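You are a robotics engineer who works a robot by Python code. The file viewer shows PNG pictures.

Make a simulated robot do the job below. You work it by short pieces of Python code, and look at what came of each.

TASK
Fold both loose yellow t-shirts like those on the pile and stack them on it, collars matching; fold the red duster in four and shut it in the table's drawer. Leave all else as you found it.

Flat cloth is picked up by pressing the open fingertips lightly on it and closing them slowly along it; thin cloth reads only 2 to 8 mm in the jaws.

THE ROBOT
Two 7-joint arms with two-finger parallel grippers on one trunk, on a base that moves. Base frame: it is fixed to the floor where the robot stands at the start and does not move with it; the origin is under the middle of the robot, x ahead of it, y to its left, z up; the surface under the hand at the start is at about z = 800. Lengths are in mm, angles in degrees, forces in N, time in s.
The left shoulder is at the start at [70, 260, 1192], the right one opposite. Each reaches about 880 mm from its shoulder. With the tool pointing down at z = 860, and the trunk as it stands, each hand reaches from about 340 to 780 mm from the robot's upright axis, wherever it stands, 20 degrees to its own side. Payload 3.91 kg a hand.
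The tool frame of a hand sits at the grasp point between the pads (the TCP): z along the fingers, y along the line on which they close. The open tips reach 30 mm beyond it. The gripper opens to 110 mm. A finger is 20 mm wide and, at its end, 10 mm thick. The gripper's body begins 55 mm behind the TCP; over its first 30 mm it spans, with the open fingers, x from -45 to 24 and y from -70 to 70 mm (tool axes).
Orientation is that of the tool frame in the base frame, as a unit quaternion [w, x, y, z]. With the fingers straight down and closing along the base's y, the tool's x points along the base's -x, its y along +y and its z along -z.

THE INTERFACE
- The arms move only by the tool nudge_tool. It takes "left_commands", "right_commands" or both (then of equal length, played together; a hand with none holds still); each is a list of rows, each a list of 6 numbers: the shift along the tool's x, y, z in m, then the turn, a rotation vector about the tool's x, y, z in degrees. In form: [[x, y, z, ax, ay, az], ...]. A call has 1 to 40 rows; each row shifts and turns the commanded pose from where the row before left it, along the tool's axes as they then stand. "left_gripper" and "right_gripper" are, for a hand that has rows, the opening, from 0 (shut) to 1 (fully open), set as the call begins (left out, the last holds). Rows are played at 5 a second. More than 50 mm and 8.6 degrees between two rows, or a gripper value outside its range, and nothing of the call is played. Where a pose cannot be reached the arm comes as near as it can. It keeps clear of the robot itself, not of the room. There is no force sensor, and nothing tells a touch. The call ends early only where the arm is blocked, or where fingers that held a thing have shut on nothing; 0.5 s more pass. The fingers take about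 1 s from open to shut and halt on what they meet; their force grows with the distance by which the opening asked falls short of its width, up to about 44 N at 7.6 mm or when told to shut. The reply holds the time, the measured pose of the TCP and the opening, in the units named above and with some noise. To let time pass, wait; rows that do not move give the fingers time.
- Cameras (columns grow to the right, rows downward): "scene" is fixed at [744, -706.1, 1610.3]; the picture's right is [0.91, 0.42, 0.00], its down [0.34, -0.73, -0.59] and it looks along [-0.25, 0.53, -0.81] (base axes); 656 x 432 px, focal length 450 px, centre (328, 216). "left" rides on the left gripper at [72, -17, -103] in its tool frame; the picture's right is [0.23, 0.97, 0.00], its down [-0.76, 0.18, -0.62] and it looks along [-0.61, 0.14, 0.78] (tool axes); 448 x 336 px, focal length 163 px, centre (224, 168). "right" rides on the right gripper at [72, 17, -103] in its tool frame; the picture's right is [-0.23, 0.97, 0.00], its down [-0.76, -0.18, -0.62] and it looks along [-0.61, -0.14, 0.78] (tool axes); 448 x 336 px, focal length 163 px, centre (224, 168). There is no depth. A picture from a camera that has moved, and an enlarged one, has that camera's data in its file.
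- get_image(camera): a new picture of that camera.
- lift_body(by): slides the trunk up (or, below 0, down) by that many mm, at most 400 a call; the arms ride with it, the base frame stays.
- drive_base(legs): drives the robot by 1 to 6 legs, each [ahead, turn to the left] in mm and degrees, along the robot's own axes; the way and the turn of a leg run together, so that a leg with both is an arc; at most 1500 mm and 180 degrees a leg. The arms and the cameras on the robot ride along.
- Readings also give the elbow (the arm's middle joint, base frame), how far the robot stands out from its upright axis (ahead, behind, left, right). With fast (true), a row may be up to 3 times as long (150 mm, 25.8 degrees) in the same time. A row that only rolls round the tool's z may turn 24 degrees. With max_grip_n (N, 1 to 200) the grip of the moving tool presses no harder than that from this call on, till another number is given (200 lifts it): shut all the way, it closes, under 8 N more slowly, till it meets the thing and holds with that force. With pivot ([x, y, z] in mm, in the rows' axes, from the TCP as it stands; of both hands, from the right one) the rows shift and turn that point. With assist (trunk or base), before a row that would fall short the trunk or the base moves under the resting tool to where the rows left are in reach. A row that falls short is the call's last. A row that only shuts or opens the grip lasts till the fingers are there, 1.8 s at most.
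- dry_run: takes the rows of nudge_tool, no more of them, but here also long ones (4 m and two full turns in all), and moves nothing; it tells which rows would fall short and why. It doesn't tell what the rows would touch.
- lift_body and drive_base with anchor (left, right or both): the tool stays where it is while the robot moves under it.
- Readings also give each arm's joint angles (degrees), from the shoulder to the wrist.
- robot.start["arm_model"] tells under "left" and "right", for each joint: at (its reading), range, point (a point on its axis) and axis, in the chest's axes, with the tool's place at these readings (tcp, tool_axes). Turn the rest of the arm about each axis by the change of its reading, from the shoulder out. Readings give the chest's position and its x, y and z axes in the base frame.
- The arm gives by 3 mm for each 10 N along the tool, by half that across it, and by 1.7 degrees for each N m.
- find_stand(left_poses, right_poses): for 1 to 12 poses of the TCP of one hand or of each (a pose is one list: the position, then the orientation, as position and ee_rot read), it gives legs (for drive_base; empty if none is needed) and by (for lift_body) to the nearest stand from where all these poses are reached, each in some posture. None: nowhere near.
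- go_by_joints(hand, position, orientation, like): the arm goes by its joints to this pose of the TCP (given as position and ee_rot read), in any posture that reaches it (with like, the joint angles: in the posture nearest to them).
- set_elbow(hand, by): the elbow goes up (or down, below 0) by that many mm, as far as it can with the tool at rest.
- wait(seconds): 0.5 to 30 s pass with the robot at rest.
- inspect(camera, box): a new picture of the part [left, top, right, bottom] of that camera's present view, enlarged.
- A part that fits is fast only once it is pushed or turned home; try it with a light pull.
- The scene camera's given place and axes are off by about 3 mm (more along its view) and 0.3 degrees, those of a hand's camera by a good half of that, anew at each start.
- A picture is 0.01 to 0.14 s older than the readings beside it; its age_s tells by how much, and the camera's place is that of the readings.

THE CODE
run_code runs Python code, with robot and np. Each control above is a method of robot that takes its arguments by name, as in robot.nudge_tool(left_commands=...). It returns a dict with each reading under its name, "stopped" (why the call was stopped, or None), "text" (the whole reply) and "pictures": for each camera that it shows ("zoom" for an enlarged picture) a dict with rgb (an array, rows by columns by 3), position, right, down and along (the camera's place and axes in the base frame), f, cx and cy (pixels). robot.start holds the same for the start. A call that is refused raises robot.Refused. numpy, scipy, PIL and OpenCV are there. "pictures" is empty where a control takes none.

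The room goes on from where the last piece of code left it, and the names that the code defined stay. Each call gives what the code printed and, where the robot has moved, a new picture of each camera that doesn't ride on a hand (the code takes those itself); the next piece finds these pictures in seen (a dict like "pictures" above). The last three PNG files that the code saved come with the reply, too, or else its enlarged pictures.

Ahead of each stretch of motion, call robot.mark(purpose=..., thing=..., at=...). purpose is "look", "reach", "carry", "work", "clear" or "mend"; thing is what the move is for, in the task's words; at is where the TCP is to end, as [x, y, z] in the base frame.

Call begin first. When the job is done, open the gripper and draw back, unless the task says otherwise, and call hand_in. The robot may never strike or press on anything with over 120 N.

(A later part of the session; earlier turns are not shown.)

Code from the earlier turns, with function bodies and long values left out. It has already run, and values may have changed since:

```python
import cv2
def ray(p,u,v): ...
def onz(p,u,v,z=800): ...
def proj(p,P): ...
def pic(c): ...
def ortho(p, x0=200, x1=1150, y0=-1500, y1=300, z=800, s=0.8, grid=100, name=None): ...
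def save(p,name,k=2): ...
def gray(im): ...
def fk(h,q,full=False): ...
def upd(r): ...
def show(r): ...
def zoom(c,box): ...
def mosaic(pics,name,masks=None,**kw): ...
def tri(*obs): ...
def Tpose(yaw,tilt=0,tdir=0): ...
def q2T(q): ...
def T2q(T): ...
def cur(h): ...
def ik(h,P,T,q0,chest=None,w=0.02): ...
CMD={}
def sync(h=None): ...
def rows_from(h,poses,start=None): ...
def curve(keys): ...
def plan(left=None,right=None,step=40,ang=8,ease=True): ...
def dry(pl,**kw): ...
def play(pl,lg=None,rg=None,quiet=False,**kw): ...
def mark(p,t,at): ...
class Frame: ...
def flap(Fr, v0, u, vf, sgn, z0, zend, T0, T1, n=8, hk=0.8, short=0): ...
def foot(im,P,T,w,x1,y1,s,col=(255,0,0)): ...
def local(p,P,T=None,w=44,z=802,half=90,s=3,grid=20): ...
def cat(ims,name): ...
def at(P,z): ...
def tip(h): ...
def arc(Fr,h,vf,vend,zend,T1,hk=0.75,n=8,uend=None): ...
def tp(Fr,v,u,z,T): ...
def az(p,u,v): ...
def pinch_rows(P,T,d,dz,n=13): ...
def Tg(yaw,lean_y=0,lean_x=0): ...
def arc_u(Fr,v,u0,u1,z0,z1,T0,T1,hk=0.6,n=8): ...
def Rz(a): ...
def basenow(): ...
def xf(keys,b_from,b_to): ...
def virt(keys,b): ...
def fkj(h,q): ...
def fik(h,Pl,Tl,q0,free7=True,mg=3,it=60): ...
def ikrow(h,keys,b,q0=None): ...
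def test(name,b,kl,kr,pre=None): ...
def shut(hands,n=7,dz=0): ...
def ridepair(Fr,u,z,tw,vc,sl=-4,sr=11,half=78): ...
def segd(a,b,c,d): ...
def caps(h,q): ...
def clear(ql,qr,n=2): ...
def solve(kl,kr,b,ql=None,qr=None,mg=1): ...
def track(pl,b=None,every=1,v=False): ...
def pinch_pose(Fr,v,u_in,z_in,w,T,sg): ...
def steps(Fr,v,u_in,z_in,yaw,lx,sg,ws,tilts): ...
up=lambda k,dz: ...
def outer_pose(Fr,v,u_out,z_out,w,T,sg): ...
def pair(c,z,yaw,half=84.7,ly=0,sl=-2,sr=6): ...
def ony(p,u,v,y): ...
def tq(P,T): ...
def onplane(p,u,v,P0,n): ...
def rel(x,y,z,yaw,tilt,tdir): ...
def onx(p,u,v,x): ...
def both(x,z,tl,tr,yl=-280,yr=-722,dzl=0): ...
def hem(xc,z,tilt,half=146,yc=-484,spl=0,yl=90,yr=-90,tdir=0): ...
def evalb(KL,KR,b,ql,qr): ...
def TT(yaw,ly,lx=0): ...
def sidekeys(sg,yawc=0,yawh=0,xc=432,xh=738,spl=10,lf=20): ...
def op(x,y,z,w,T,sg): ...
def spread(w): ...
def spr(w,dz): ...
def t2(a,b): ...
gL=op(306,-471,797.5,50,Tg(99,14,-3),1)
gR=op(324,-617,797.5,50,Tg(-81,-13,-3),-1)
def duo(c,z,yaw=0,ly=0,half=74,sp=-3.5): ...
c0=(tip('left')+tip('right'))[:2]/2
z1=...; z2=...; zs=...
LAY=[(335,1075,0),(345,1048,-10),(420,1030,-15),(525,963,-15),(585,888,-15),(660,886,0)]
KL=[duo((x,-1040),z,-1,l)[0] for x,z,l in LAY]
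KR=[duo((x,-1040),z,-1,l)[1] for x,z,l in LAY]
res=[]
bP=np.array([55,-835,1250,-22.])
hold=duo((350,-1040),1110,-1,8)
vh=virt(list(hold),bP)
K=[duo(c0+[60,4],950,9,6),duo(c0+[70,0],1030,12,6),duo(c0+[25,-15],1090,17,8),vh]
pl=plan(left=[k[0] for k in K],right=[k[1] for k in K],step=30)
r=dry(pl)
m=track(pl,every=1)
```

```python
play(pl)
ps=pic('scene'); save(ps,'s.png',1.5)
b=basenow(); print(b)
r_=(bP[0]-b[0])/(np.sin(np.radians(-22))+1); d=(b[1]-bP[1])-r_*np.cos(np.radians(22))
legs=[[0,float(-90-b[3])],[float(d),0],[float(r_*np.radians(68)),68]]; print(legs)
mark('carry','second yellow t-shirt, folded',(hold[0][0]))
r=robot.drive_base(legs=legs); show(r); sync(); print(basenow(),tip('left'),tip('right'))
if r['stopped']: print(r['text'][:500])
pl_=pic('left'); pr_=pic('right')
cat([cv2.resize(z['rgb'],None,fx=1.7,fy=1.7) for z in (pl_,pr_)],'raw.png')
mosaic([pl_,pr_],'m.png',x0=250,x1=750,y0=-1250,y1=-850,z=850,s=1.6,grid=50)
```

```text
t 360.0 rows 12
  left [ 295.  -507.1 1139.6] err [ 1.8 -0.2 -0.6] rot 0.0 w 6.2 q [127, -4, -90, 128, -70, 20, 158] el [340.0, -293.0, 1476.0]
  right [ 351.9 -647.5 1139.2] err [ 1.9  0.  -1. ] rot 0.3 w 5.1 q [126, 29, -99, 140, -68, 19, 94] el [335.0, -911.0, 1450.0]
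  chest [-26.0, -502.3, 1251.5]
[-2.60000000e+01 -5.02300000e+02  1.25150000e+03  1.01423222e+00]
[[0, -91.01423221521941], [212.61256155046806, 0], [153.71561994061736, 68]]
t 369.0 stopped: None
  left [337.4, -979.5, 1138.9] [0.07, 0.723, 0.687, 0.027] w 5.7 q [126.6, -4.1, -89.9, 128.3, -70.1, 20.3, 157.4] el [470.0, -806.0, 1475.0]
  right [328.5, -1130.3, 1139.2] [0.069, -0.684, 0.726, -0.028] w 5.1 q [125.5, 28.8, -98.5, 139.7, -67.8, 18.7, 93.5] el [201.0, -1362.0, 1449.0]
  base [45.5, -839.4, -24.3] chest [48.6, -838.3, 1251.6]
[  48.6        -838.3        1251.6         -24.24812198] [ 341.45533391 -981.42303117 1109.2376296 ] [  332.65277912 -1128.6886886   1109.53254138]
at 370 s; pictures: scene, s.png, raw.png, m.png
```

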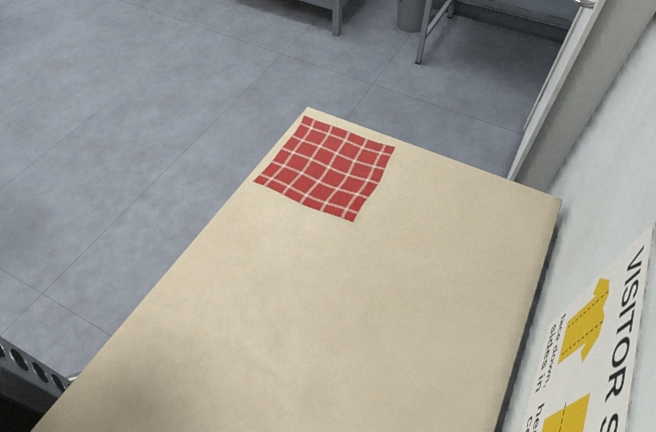

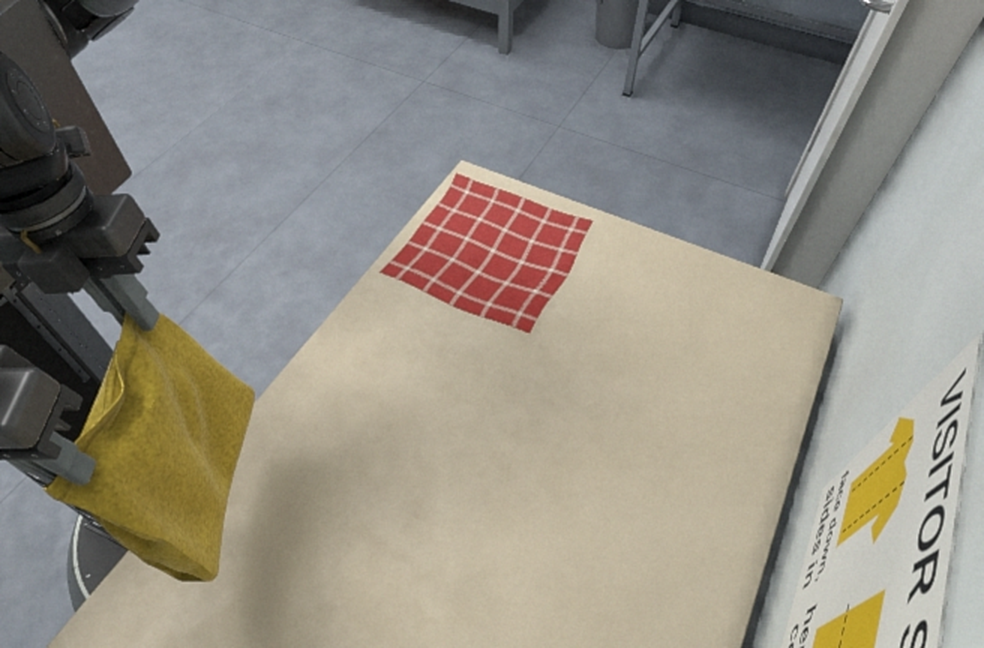

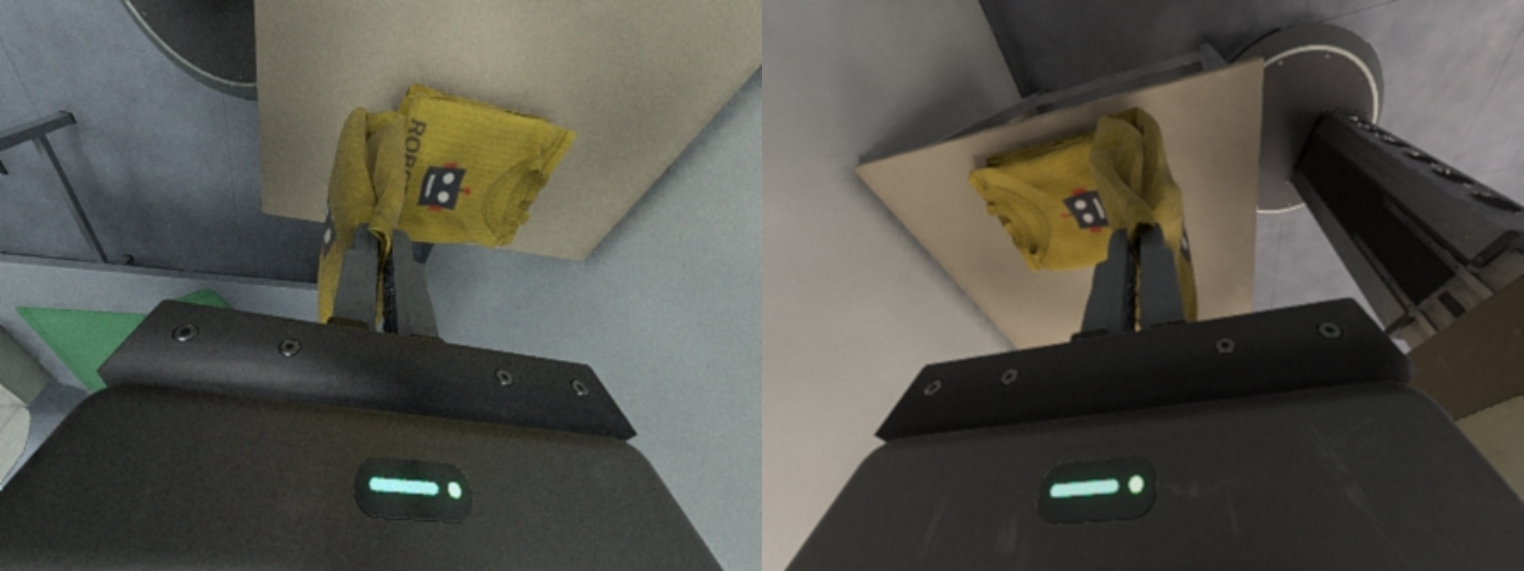

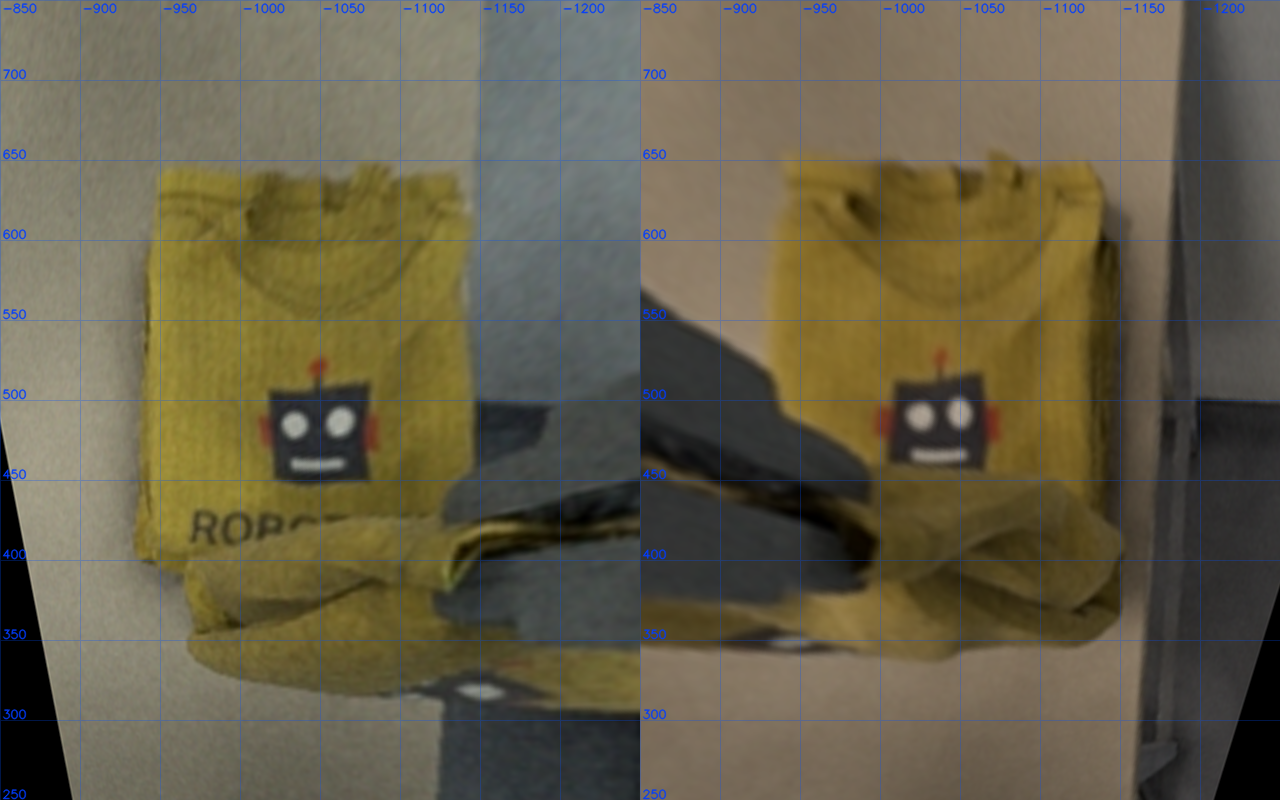

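```python
YP=-1039
LAY=[(328,1085,-6),(330,1054,-20)]
LAY2=[(370,1046,-20),(420,1036,-20),(475,1009,-19),(525,969,-17),(557,937,-15),(577,905,-14),(583,884,-14)]
K=[duo((x,YP),z,-1,l,sp=-4.5) for x,z,l in LAY]; K2=[duo((x,YP),z,-1,l,sp=-4.5) for x,z,l in LAY2]
pl=plan(left=[k[0] for k in K+K2],right=[k[1] for k in K+K2],step=26); r=dry(pl); m=track(pl,every=2)
if 'short' not in r['text'] and m>10:
    pl=plan(left=[k[0] for k in K],right=[k[1] for k in K],step=22,ang=6)
    mark('carry','second yellow t-shirt, folded',K2[-1][0][0])
    play(pl)
    pl_=pic('left'); pr_=pic('right')
    z1=zoom('left',[130,20,350,185]);z2=zoom('right',[100,20,320,185])
    cat([cv2.resize(z['rgb'],None,fx=1.7,fy=1.7) for z in (z1,z2)],'raw.png')
    mosaic([pl_,pr_],'m.png',x0=250,x1=750,y0=-1250,y1=-850,z=850,s=1.6,grid=50)
```

```text
dry 17 rows: right hand would fall short: row 17 (row 17: joint 3 at its end (1 is at the shoulder); short by 13.0 mm and 0.0 degrees; another posture of the arm reaches the last pose; with assist the robot looks for a place from which the rows are in reach)
16 0.2 4.8 (36, 'wrist', 'fore') [95, 13, -118, 79, -59, 23, 92] [91, -19, -146, 32, -63, 57, 35]
clearance [70, 72, 71, 71, 66, 57, 47, 38, 36]
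at 372 s; pictures: scene
```

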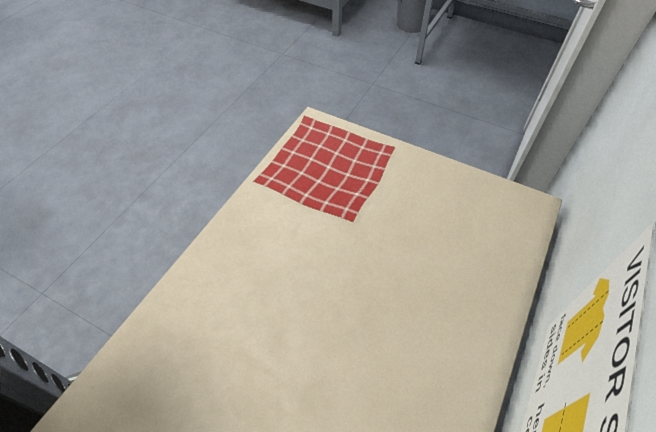

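```python
LAY2=[(370,1046,-20),(420,1036,-20),(475,1009,-18),(525,969,-14),(557,937,-10),(577,905,-8),(583,884,-7)]
BR=[(610,882,0),(655,880,10),(668,900,14)]
K2=[duo((x,YP),z,-1,l,sp=-5) for x,z,l in LAY2]; K3=[duo((x,YP),z,-1,l,sp=-5) for x,z,l in BR]
pl=plan(left=[k[0] for k in K+K2+K3],right=[k[1] for k in K+K2+K3],step=26); r=dry(pl); m=track(pl,every=2)
if 'short' not in r['text'] and m>10:
    pl=plan(left=[k[0] for k in K],right=[k[1] for k in K],step=22,ang=6)
    mark('carry','second yellow t-shirt, folded',K2[-1][0][0])
    play(pl)
    pl_=pic('left'); pr_=pic('right')
    z1=zoom('left',[130,20,350,185]);z2=zoom('right',[100,20,320,185])
    cat([cv2.resize(z['rgb'],None,fx=1.7,fy=1.7) for z in (z1,z2)],'raw.png')
    mosaic([pl_,pr_],'m.png',x0=250,x1=750,y0=-1250,y1=-850,z=850,s=1.6,grid=50)
```

```text
dry 21 rows: every row is in reach
clearance [70, 72, 71, 72, 72, 66, 62, 61, 62, 71, 73]
t 373.8 rows 6
  left [ 341.7 -962.  1082. ] err [ 0.1  1.  -0.1] rot 0.4 w 5.7 q [107, 11, -93, 126, -61, 22, 144] el [565.0, -740.0, 1362.0]
  right [  339.  -1114.9  1082.4] err [0.1 0.5 0.3] rot 0.4 w 4.9 q [115, 18, -107, 119, -72, 37, 76] el [278.0, -1323.0, 1399.0]
  chest [48.3, -838.0, 1251.6]
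at 374 s; pictures: scene, raw.png, m.png
```

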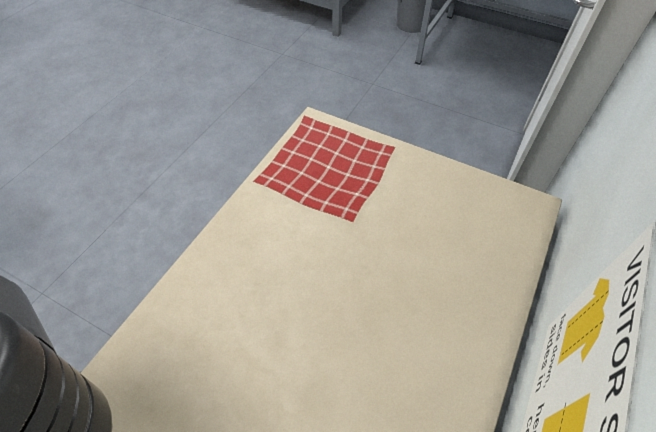

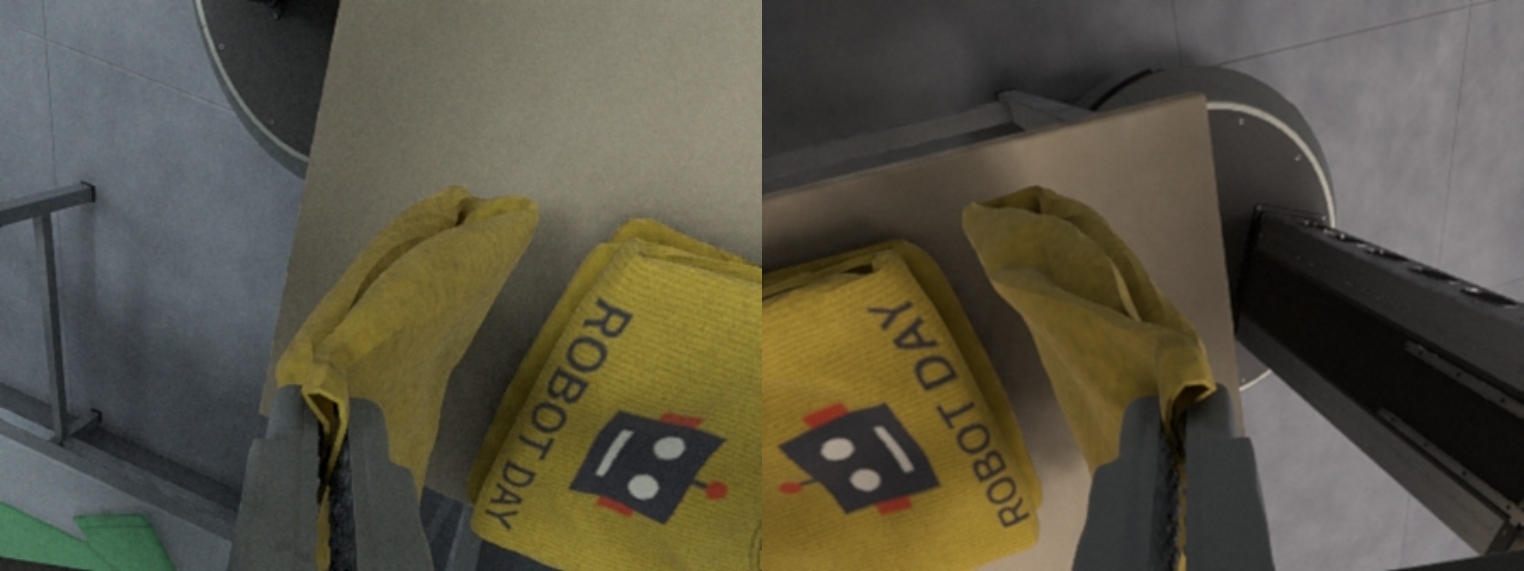

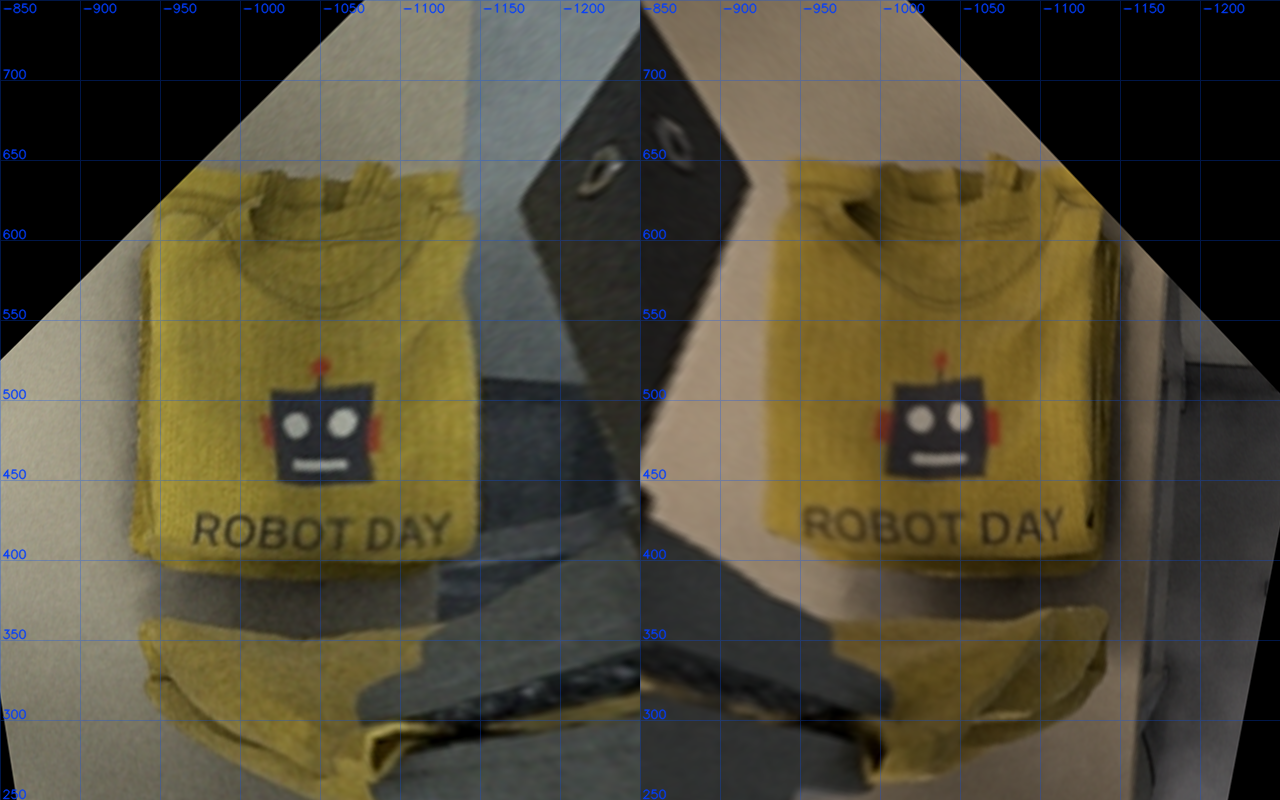

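```python
pl=plan(left=[k[0] for k in K2[:5]],right=[k[1] for k in K2[:5]],step=22,ang=6)
play(pl)
pl_=pic('left'); pr_=pic('right')
cat([cv2.resize(z['rgb'],None,fx=1.7,fy=1.7) for z in (pl_,pr_)],'raw.png')
mosaic([pl_,pr_],'m.png',x0=300,x1=720,y0=-1220,y1=-860,z=868,s=2,grid=50)
```

```text
t 377.4 rows 13
  left [ 563.2 -961.7  966.1] err [-0.3  0.8 -0.3] rot 0.1 w 5.7 q [101, 15, -114, 93, -61, 18, 102] el [585.0, -714.0, 1308.0]
  right [  560.3 -1115.8   967.2] err [-0.6 -0.1  0.8] rot 0.2 w 4.9 q [102, -7, -129, 61, -62, 40, 46] el [370.0, -1192.0, 1312.0]
  chest [48.5, -837.6, 1251.7]
at 378 s; pictures: scene, raw.png, m.png
```

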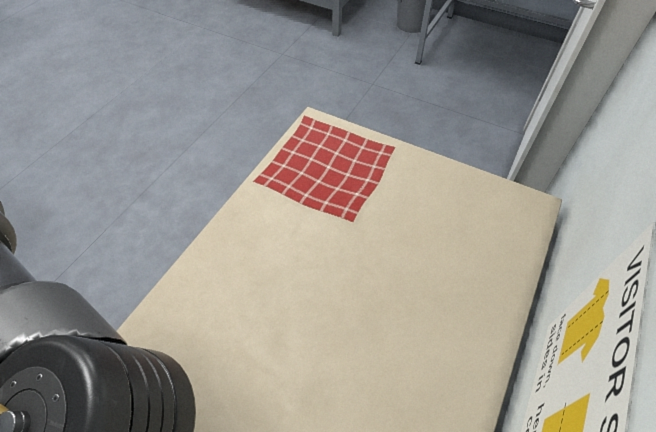

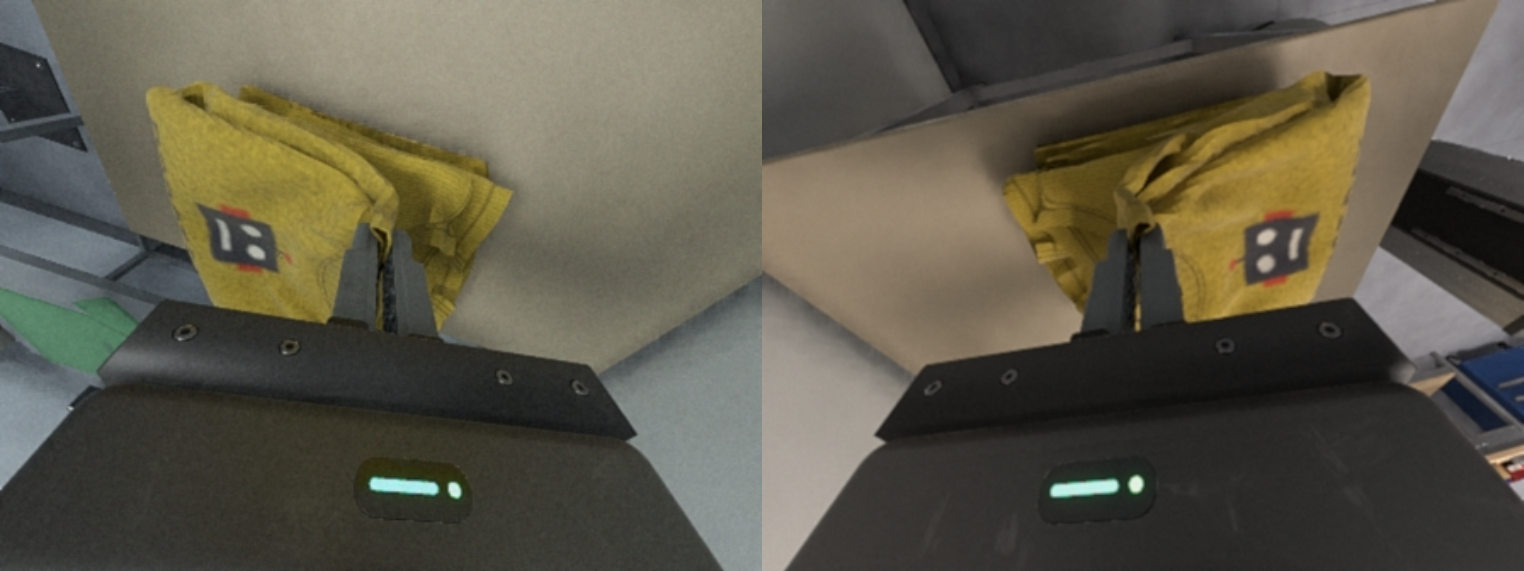

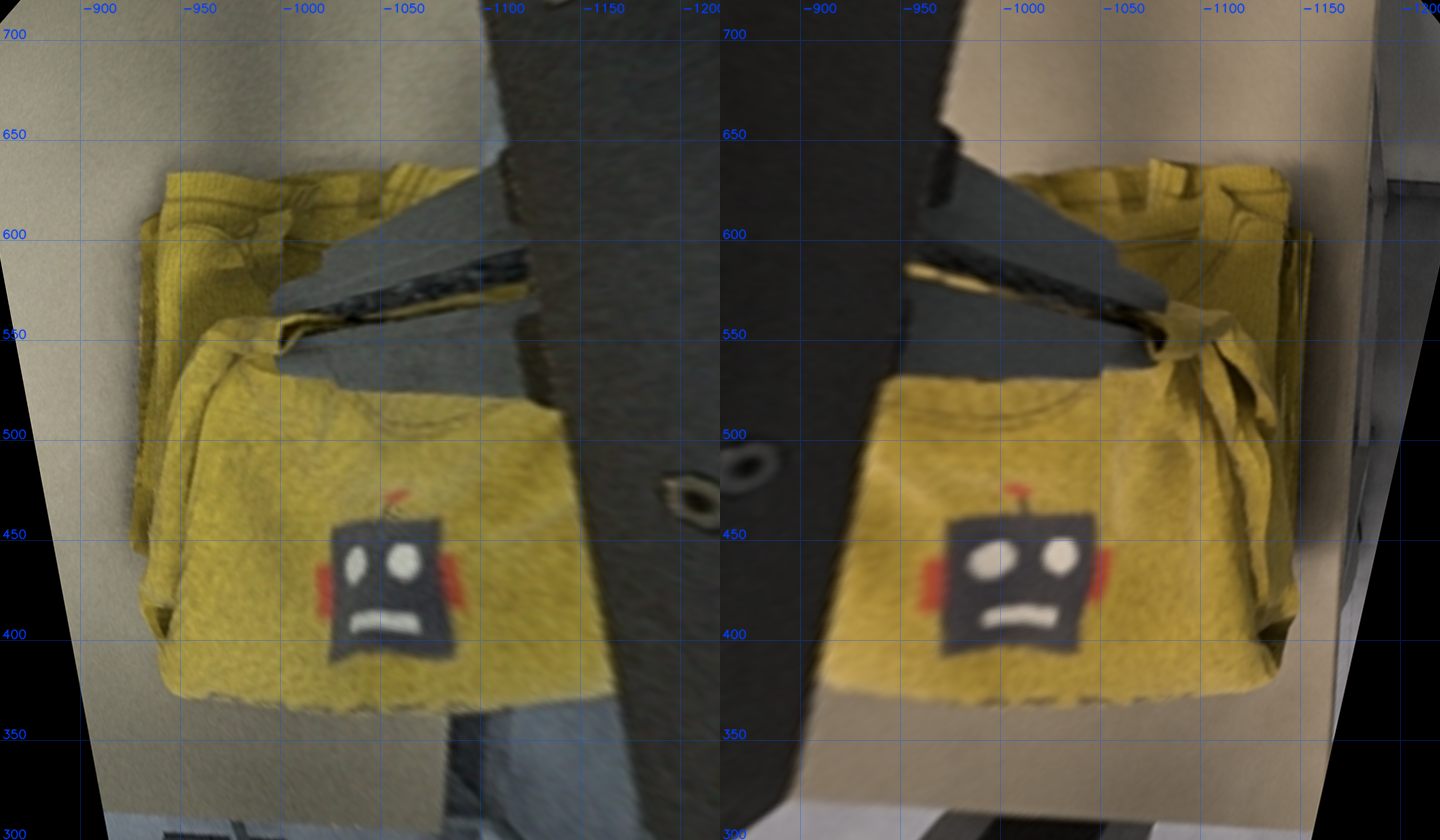

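```python
K2=[duo((x,YP),z,-1,l,sp=-5) for x,z,l in [(577,905,-8),(586,880,-6)]]
pl=plan(left=[k[0] for k in K2],right=[k[1] for k in K2],step=18,ang=6); r=dry(pl)
if 'short' not in r['text']:
    play(pl)
    mark('work','second yellow t-shirt (smooth the collar end)',[655,-965,905])
    play({h:[CMD[h]] for h in CMD},lg=34,rg=34,max_grip_n=200,quiet=True)
    pl_=pic('left'); pr_=pic('right')
    z1=zoom('left',[110,40,350,220]);z2=zoom('right',[100,40,340,220])
    cat([cv2.resize(z['rgb'],None,fx=1.7,fy=1.7) for z in (z1,z2)],'raw.png')
    mosaic([pl_,pr_],'m.png',x0=300,x1=720,y0=-1220,y1=-860,z=868,s=2,grid=50)
```

```text
dry 5 rows: every row is in reach
t 380.0 rows 5
  left [ 590.  -961.2  909.8] err [-0.5  1.3  0.1] rot 0.3 w 5.7 q [95, 14, -117, 86, -58, 12, 97] el [587.0, -723.0, 1271.0]
  right [  587.2 -1115.2   910.5] err [-0.6  0.4  0.8] rot 0.3 w 4.9 q [94, -10, -131, 50, -60, 36, 42] el [379.0, -1173.0, 1258.0]
  chest [48.5, -837.6, 1252.0]
at 382 s; pictures: scene, raw.png, m.png
```

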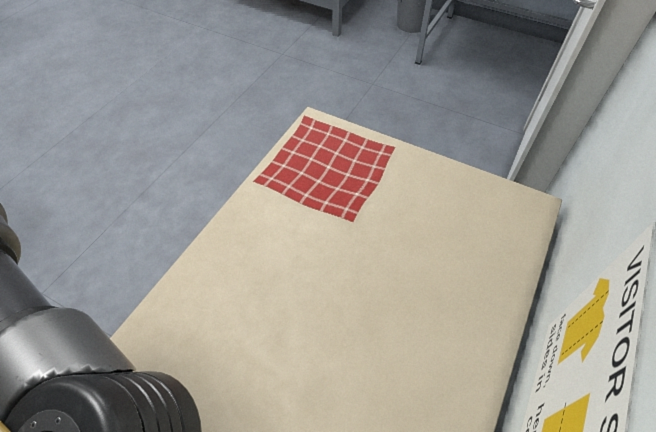

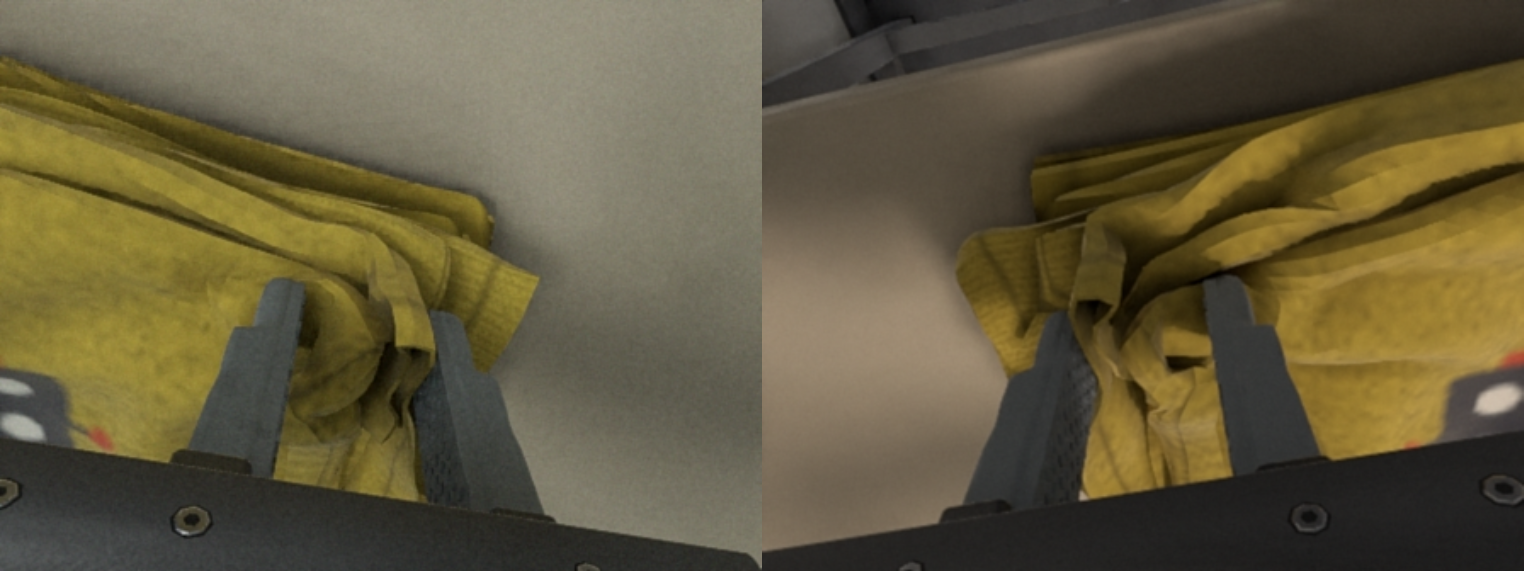

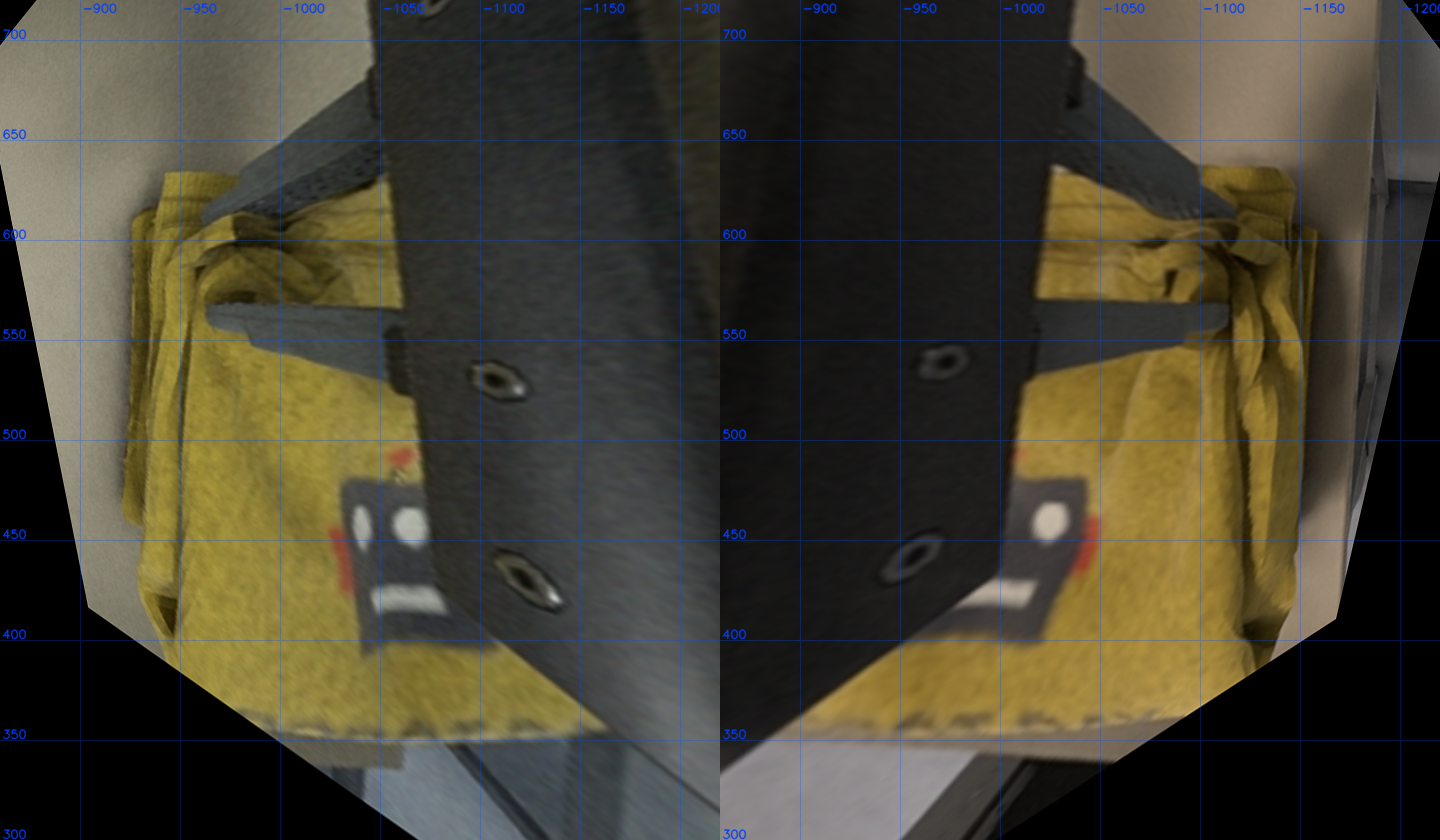

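```python
def duo_near(x,z,ly,half,w=34,sp=-5):
    return op(x,YP+half,z,w,Tg(89,ly,sp),1),op(x,YP-half,z,w,Tg(-91,-ly,sp),-1)
K3=[duo_near(590,878,0,72),duo_near(620,874,7,69),duo_near(652,871,13,68),duo_near(660,890,15,70),duo((640,YP),950,-1,12,half=80,sp=-4)]
pl=plan(left=[k[0] for k in K3],right=[k[1] for k in K3],step=18,ang=6); r=dry(pl); m=track(pl,every=2)
if 'short' not in r['text'] and m>10:
    play(pl)
    pl_=pic('left'); pr_=pic('right')
    cat([cv2.resize(z['rgb'],None,fx=1.7,fy=1.7) for z in (pl_,pr_)],'raw.png')
    mosaic([pl_,pr_],'m.png',x0=300,x1=720,y0=-1220,y1=-860,z=875,s=2,grid=50)
```

```text
dry 11 rows: every row is in reach
clearance [63, 63, 62, 68, 75, 81]
t 384.2 rows 11
  left [ 635.4 -955.   979.6] err [0.2 1.9 0.3] rot 0.2 w 33.8 q [105, 14, -119, 94, -63, 0, 104] el [579.0, -720.0, 1334.0]
  right [  632.4 -1120.2   979.6] err [0.1 0.7 0.3] rot 0.2 w 34.0 q [101, -2, -120, 64, -55, 16, 49] el [361.0, -1224.0, 1308.0]
  chest [49.0, -837.5, 1251.7]
at 384 s; pictures: scene, raw.png, m.png
```

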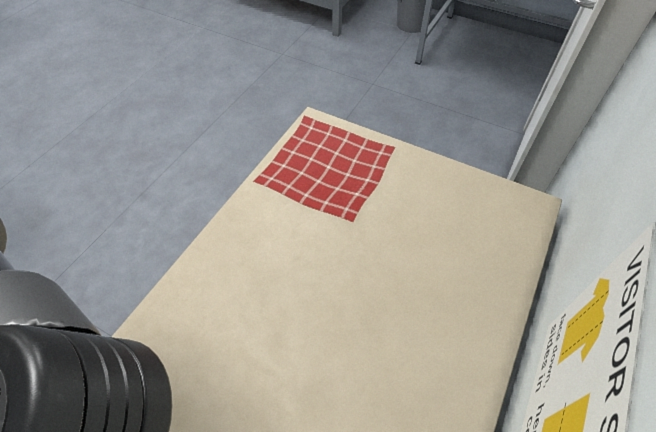

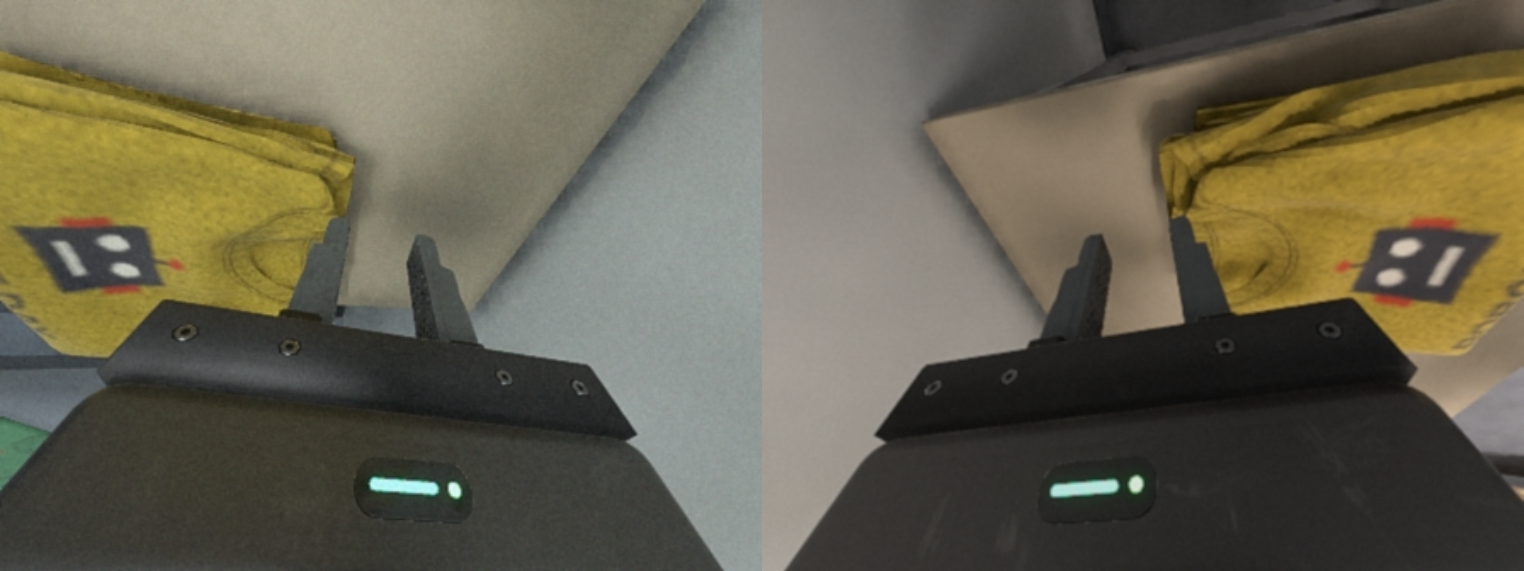

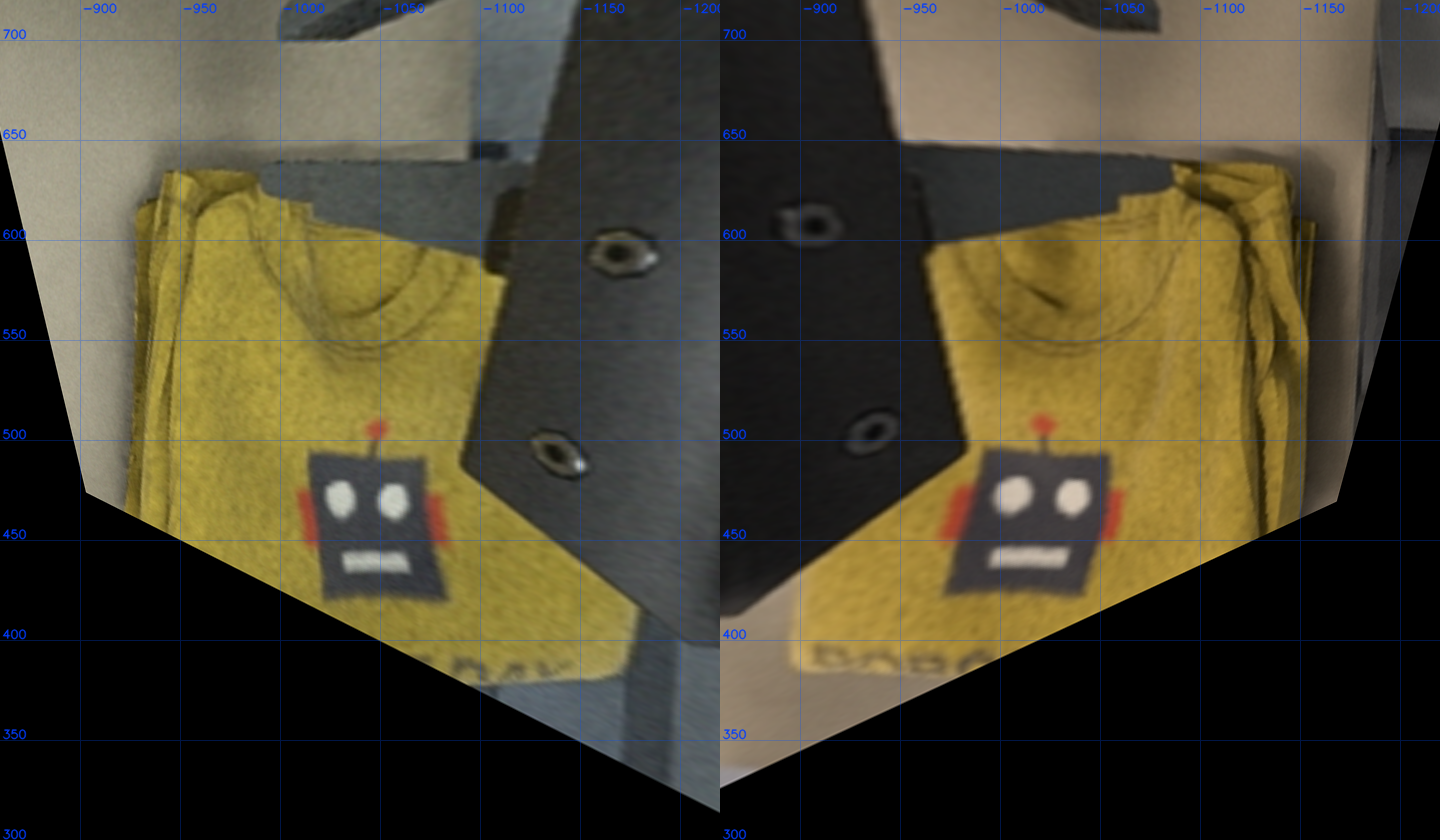

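```python
def head(p):
    im=p['rgb'].astype(int); r,g,b=im[...,0],im[...,1],im[...,2]
    return r,g,b
k=1.7
print('mouth',tri((pl_,68/k,259/k),(pr_,(1444-762)/k,265/k)))
print('antenna',tri((pl_,176/k,265/k),(pr_,(1343-762)/k,267/k)))
K4=[duo((540,YP),965,-1,5,half=72,sp=-4.5),duo((432,YP),945,-1,0,half=66,sp=-4.5)]
K5=[duo((430,YP),900,-1,0,half=66,sp=-4.5),duo((430,YP),858,-1,0,half=66,sp=-4.5)]
pl=plan(left=[k[0] for k in K4+K5],right=[k[1] for k in K4+K5],step=30); r=dry(pl); m=track(pl,every=1)
if 'short' not in r['text'] and m>10:
    pl=plan(left=[k[0] for k in K4],right=[k[1] for k in K4],step=34)
    mark('work','second yellow t-shirt (press the fold)',K5[-1][0][0])
    play(pl,lg=16,rg=16)
    pl_=pic('left'); pr_=pic('right')
    cat([cv2.resize(z['rgb'],None,fx=1.7,fy=1.7) for z in (pl_,pr_)],'raw.png')
    mosaic([pl_,pr_],'m.png',x0=300,x1=720,y0=-1220,y1=-860,z=895,s=2,grid=50)
```

```text
mouth (array([  453.4, -1032. ,   892. ]), array([1.5, 1.5]))
antenna (array([  513.3, -1034.8,   890.1]), array([1., 1.]))
dry 11 rows: every row is in reach
clearance [80, 76, 72, 69, 65, 62, 59, 58, 58, 58, 58]
t 386.4 rows 8
  left [ 433.2 -969.9  975.5] err [0.  0.8 0.6] rot 0.2 w 15.9 q [103, 6, -109, 119, -65, 0, 134] el [563.0, -772.0, 1325.0]
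  right [  430.7 -1107.    975. ] err [-0.1  0.3  0.1] rot 0.4 w 15.9 q [105, 14, -115, 111, -61, 7, 73] el [313.0, -1310.0, 1335.0]
  chest [48.9, -837.6, 1250.7]
at 386 s; pictures: scene, raw.png, m.png
```

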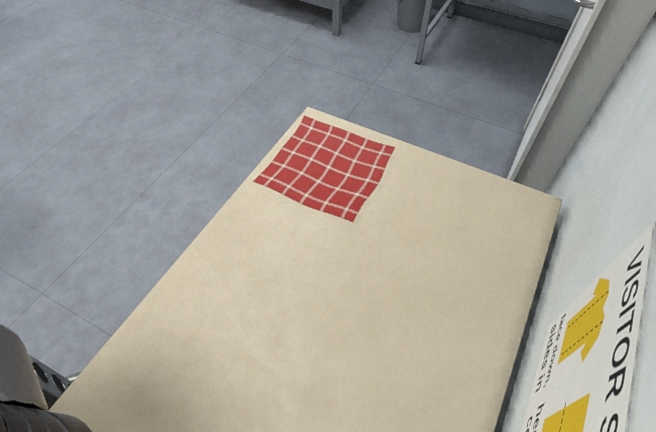

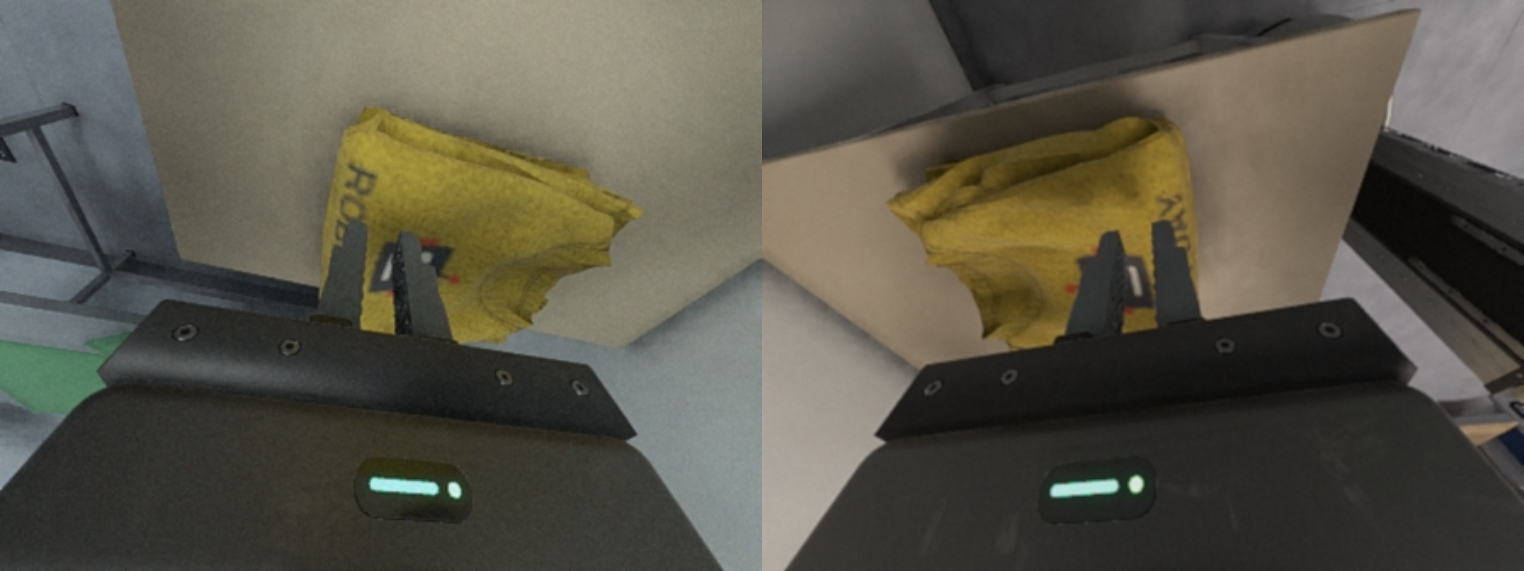

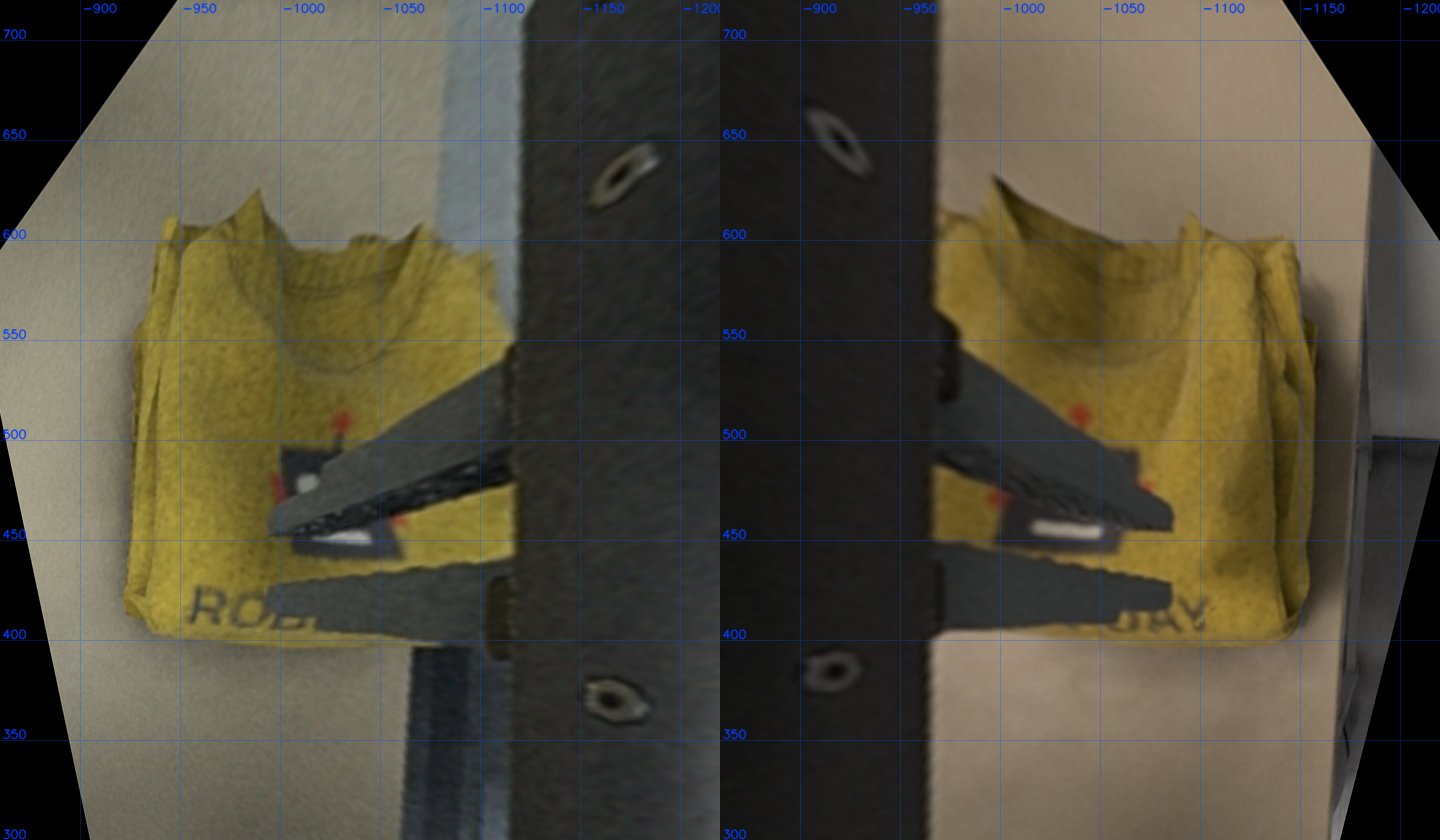

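```python
K5=[duo((424,-1036),900,-1,0,half=66,sp=-4),duo((424,-1036),860,-1,0,half=66,sp=-4)]
pl=plan(left=[k[0] for k in K5],right=[k[1] for k in K5],step=18)
play(pl)
z1=zoom('left',[110,40,350,220]);z2=zoom('right',[100,40,340,220])
cat([cv2.resize(z['rgb'],None,fx=1.7,fy=1.7) for z in (z1,z2)],'raw0.png')
K6=[duo((424,-1036),915,-1,0,half=66,sp=-4),duo((405,-1025),1000,-6,4,half=85,sp=-3)]
pl=plan(left=[k[0] for k in K6],right=[k[1] for k in K6],step=30)
mark('clear','pile of yellow t-shirts',K6[-1][0][0])
play(pl)
pl_=pic('left'); pr_=pic('right')
z1=zoom('left',[150,40,390,220]);z2=zoom('right',[60,40,300,220])
cat([cv2.resize(z['rgb'],None,fx=1.7,fy=1.7) for z in (z1,z2)],'raw.png')
mosaic([pl_,pr_],'m.png',x0=300,x1=720,y0=-1220,y1=-860,z=885,s=2,grid=50)
```

```text
t 388.1 rows 6
  left [ 424.6 -967.4  891.8] err [-0.6  0.5  1.9] rot 0.5 w 15.7 q [93, 4, -116, 114, -62, -10, 130] el [564.0, -787.0, 1257.0]
  right [  422.3 -1103.3   891.9] err [-0.5  0.8  2. ] rot 0.5 w 15.9 q [95, 12, -119, 107, -58, -2, 69] el [326.0, -1307.1, 1268.0]
  chest [47.9, -837.4, 1251.7]
t 390.5 rows 6
  left [ 411.8 -938.  1030.2] err [-0.2  0.7  0.3] rot 0.2 w 15.9 q [111, 6, -105, 130, -68, 3, 142] el [549.0, -767.0, 1382.0]
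  right [  394.  -1110.3  1030.4] err [0.1 0.6 0.5] rot 0.2 w 15.9 q [112, 18, -110, 124, -64, 6, 87] el [287.0, -1325.0, 1379.0]
  chest [49.0, -838.0, 1252.2]
at 391 s; pictures: scene, raw0.png, raw.png, m.png
```

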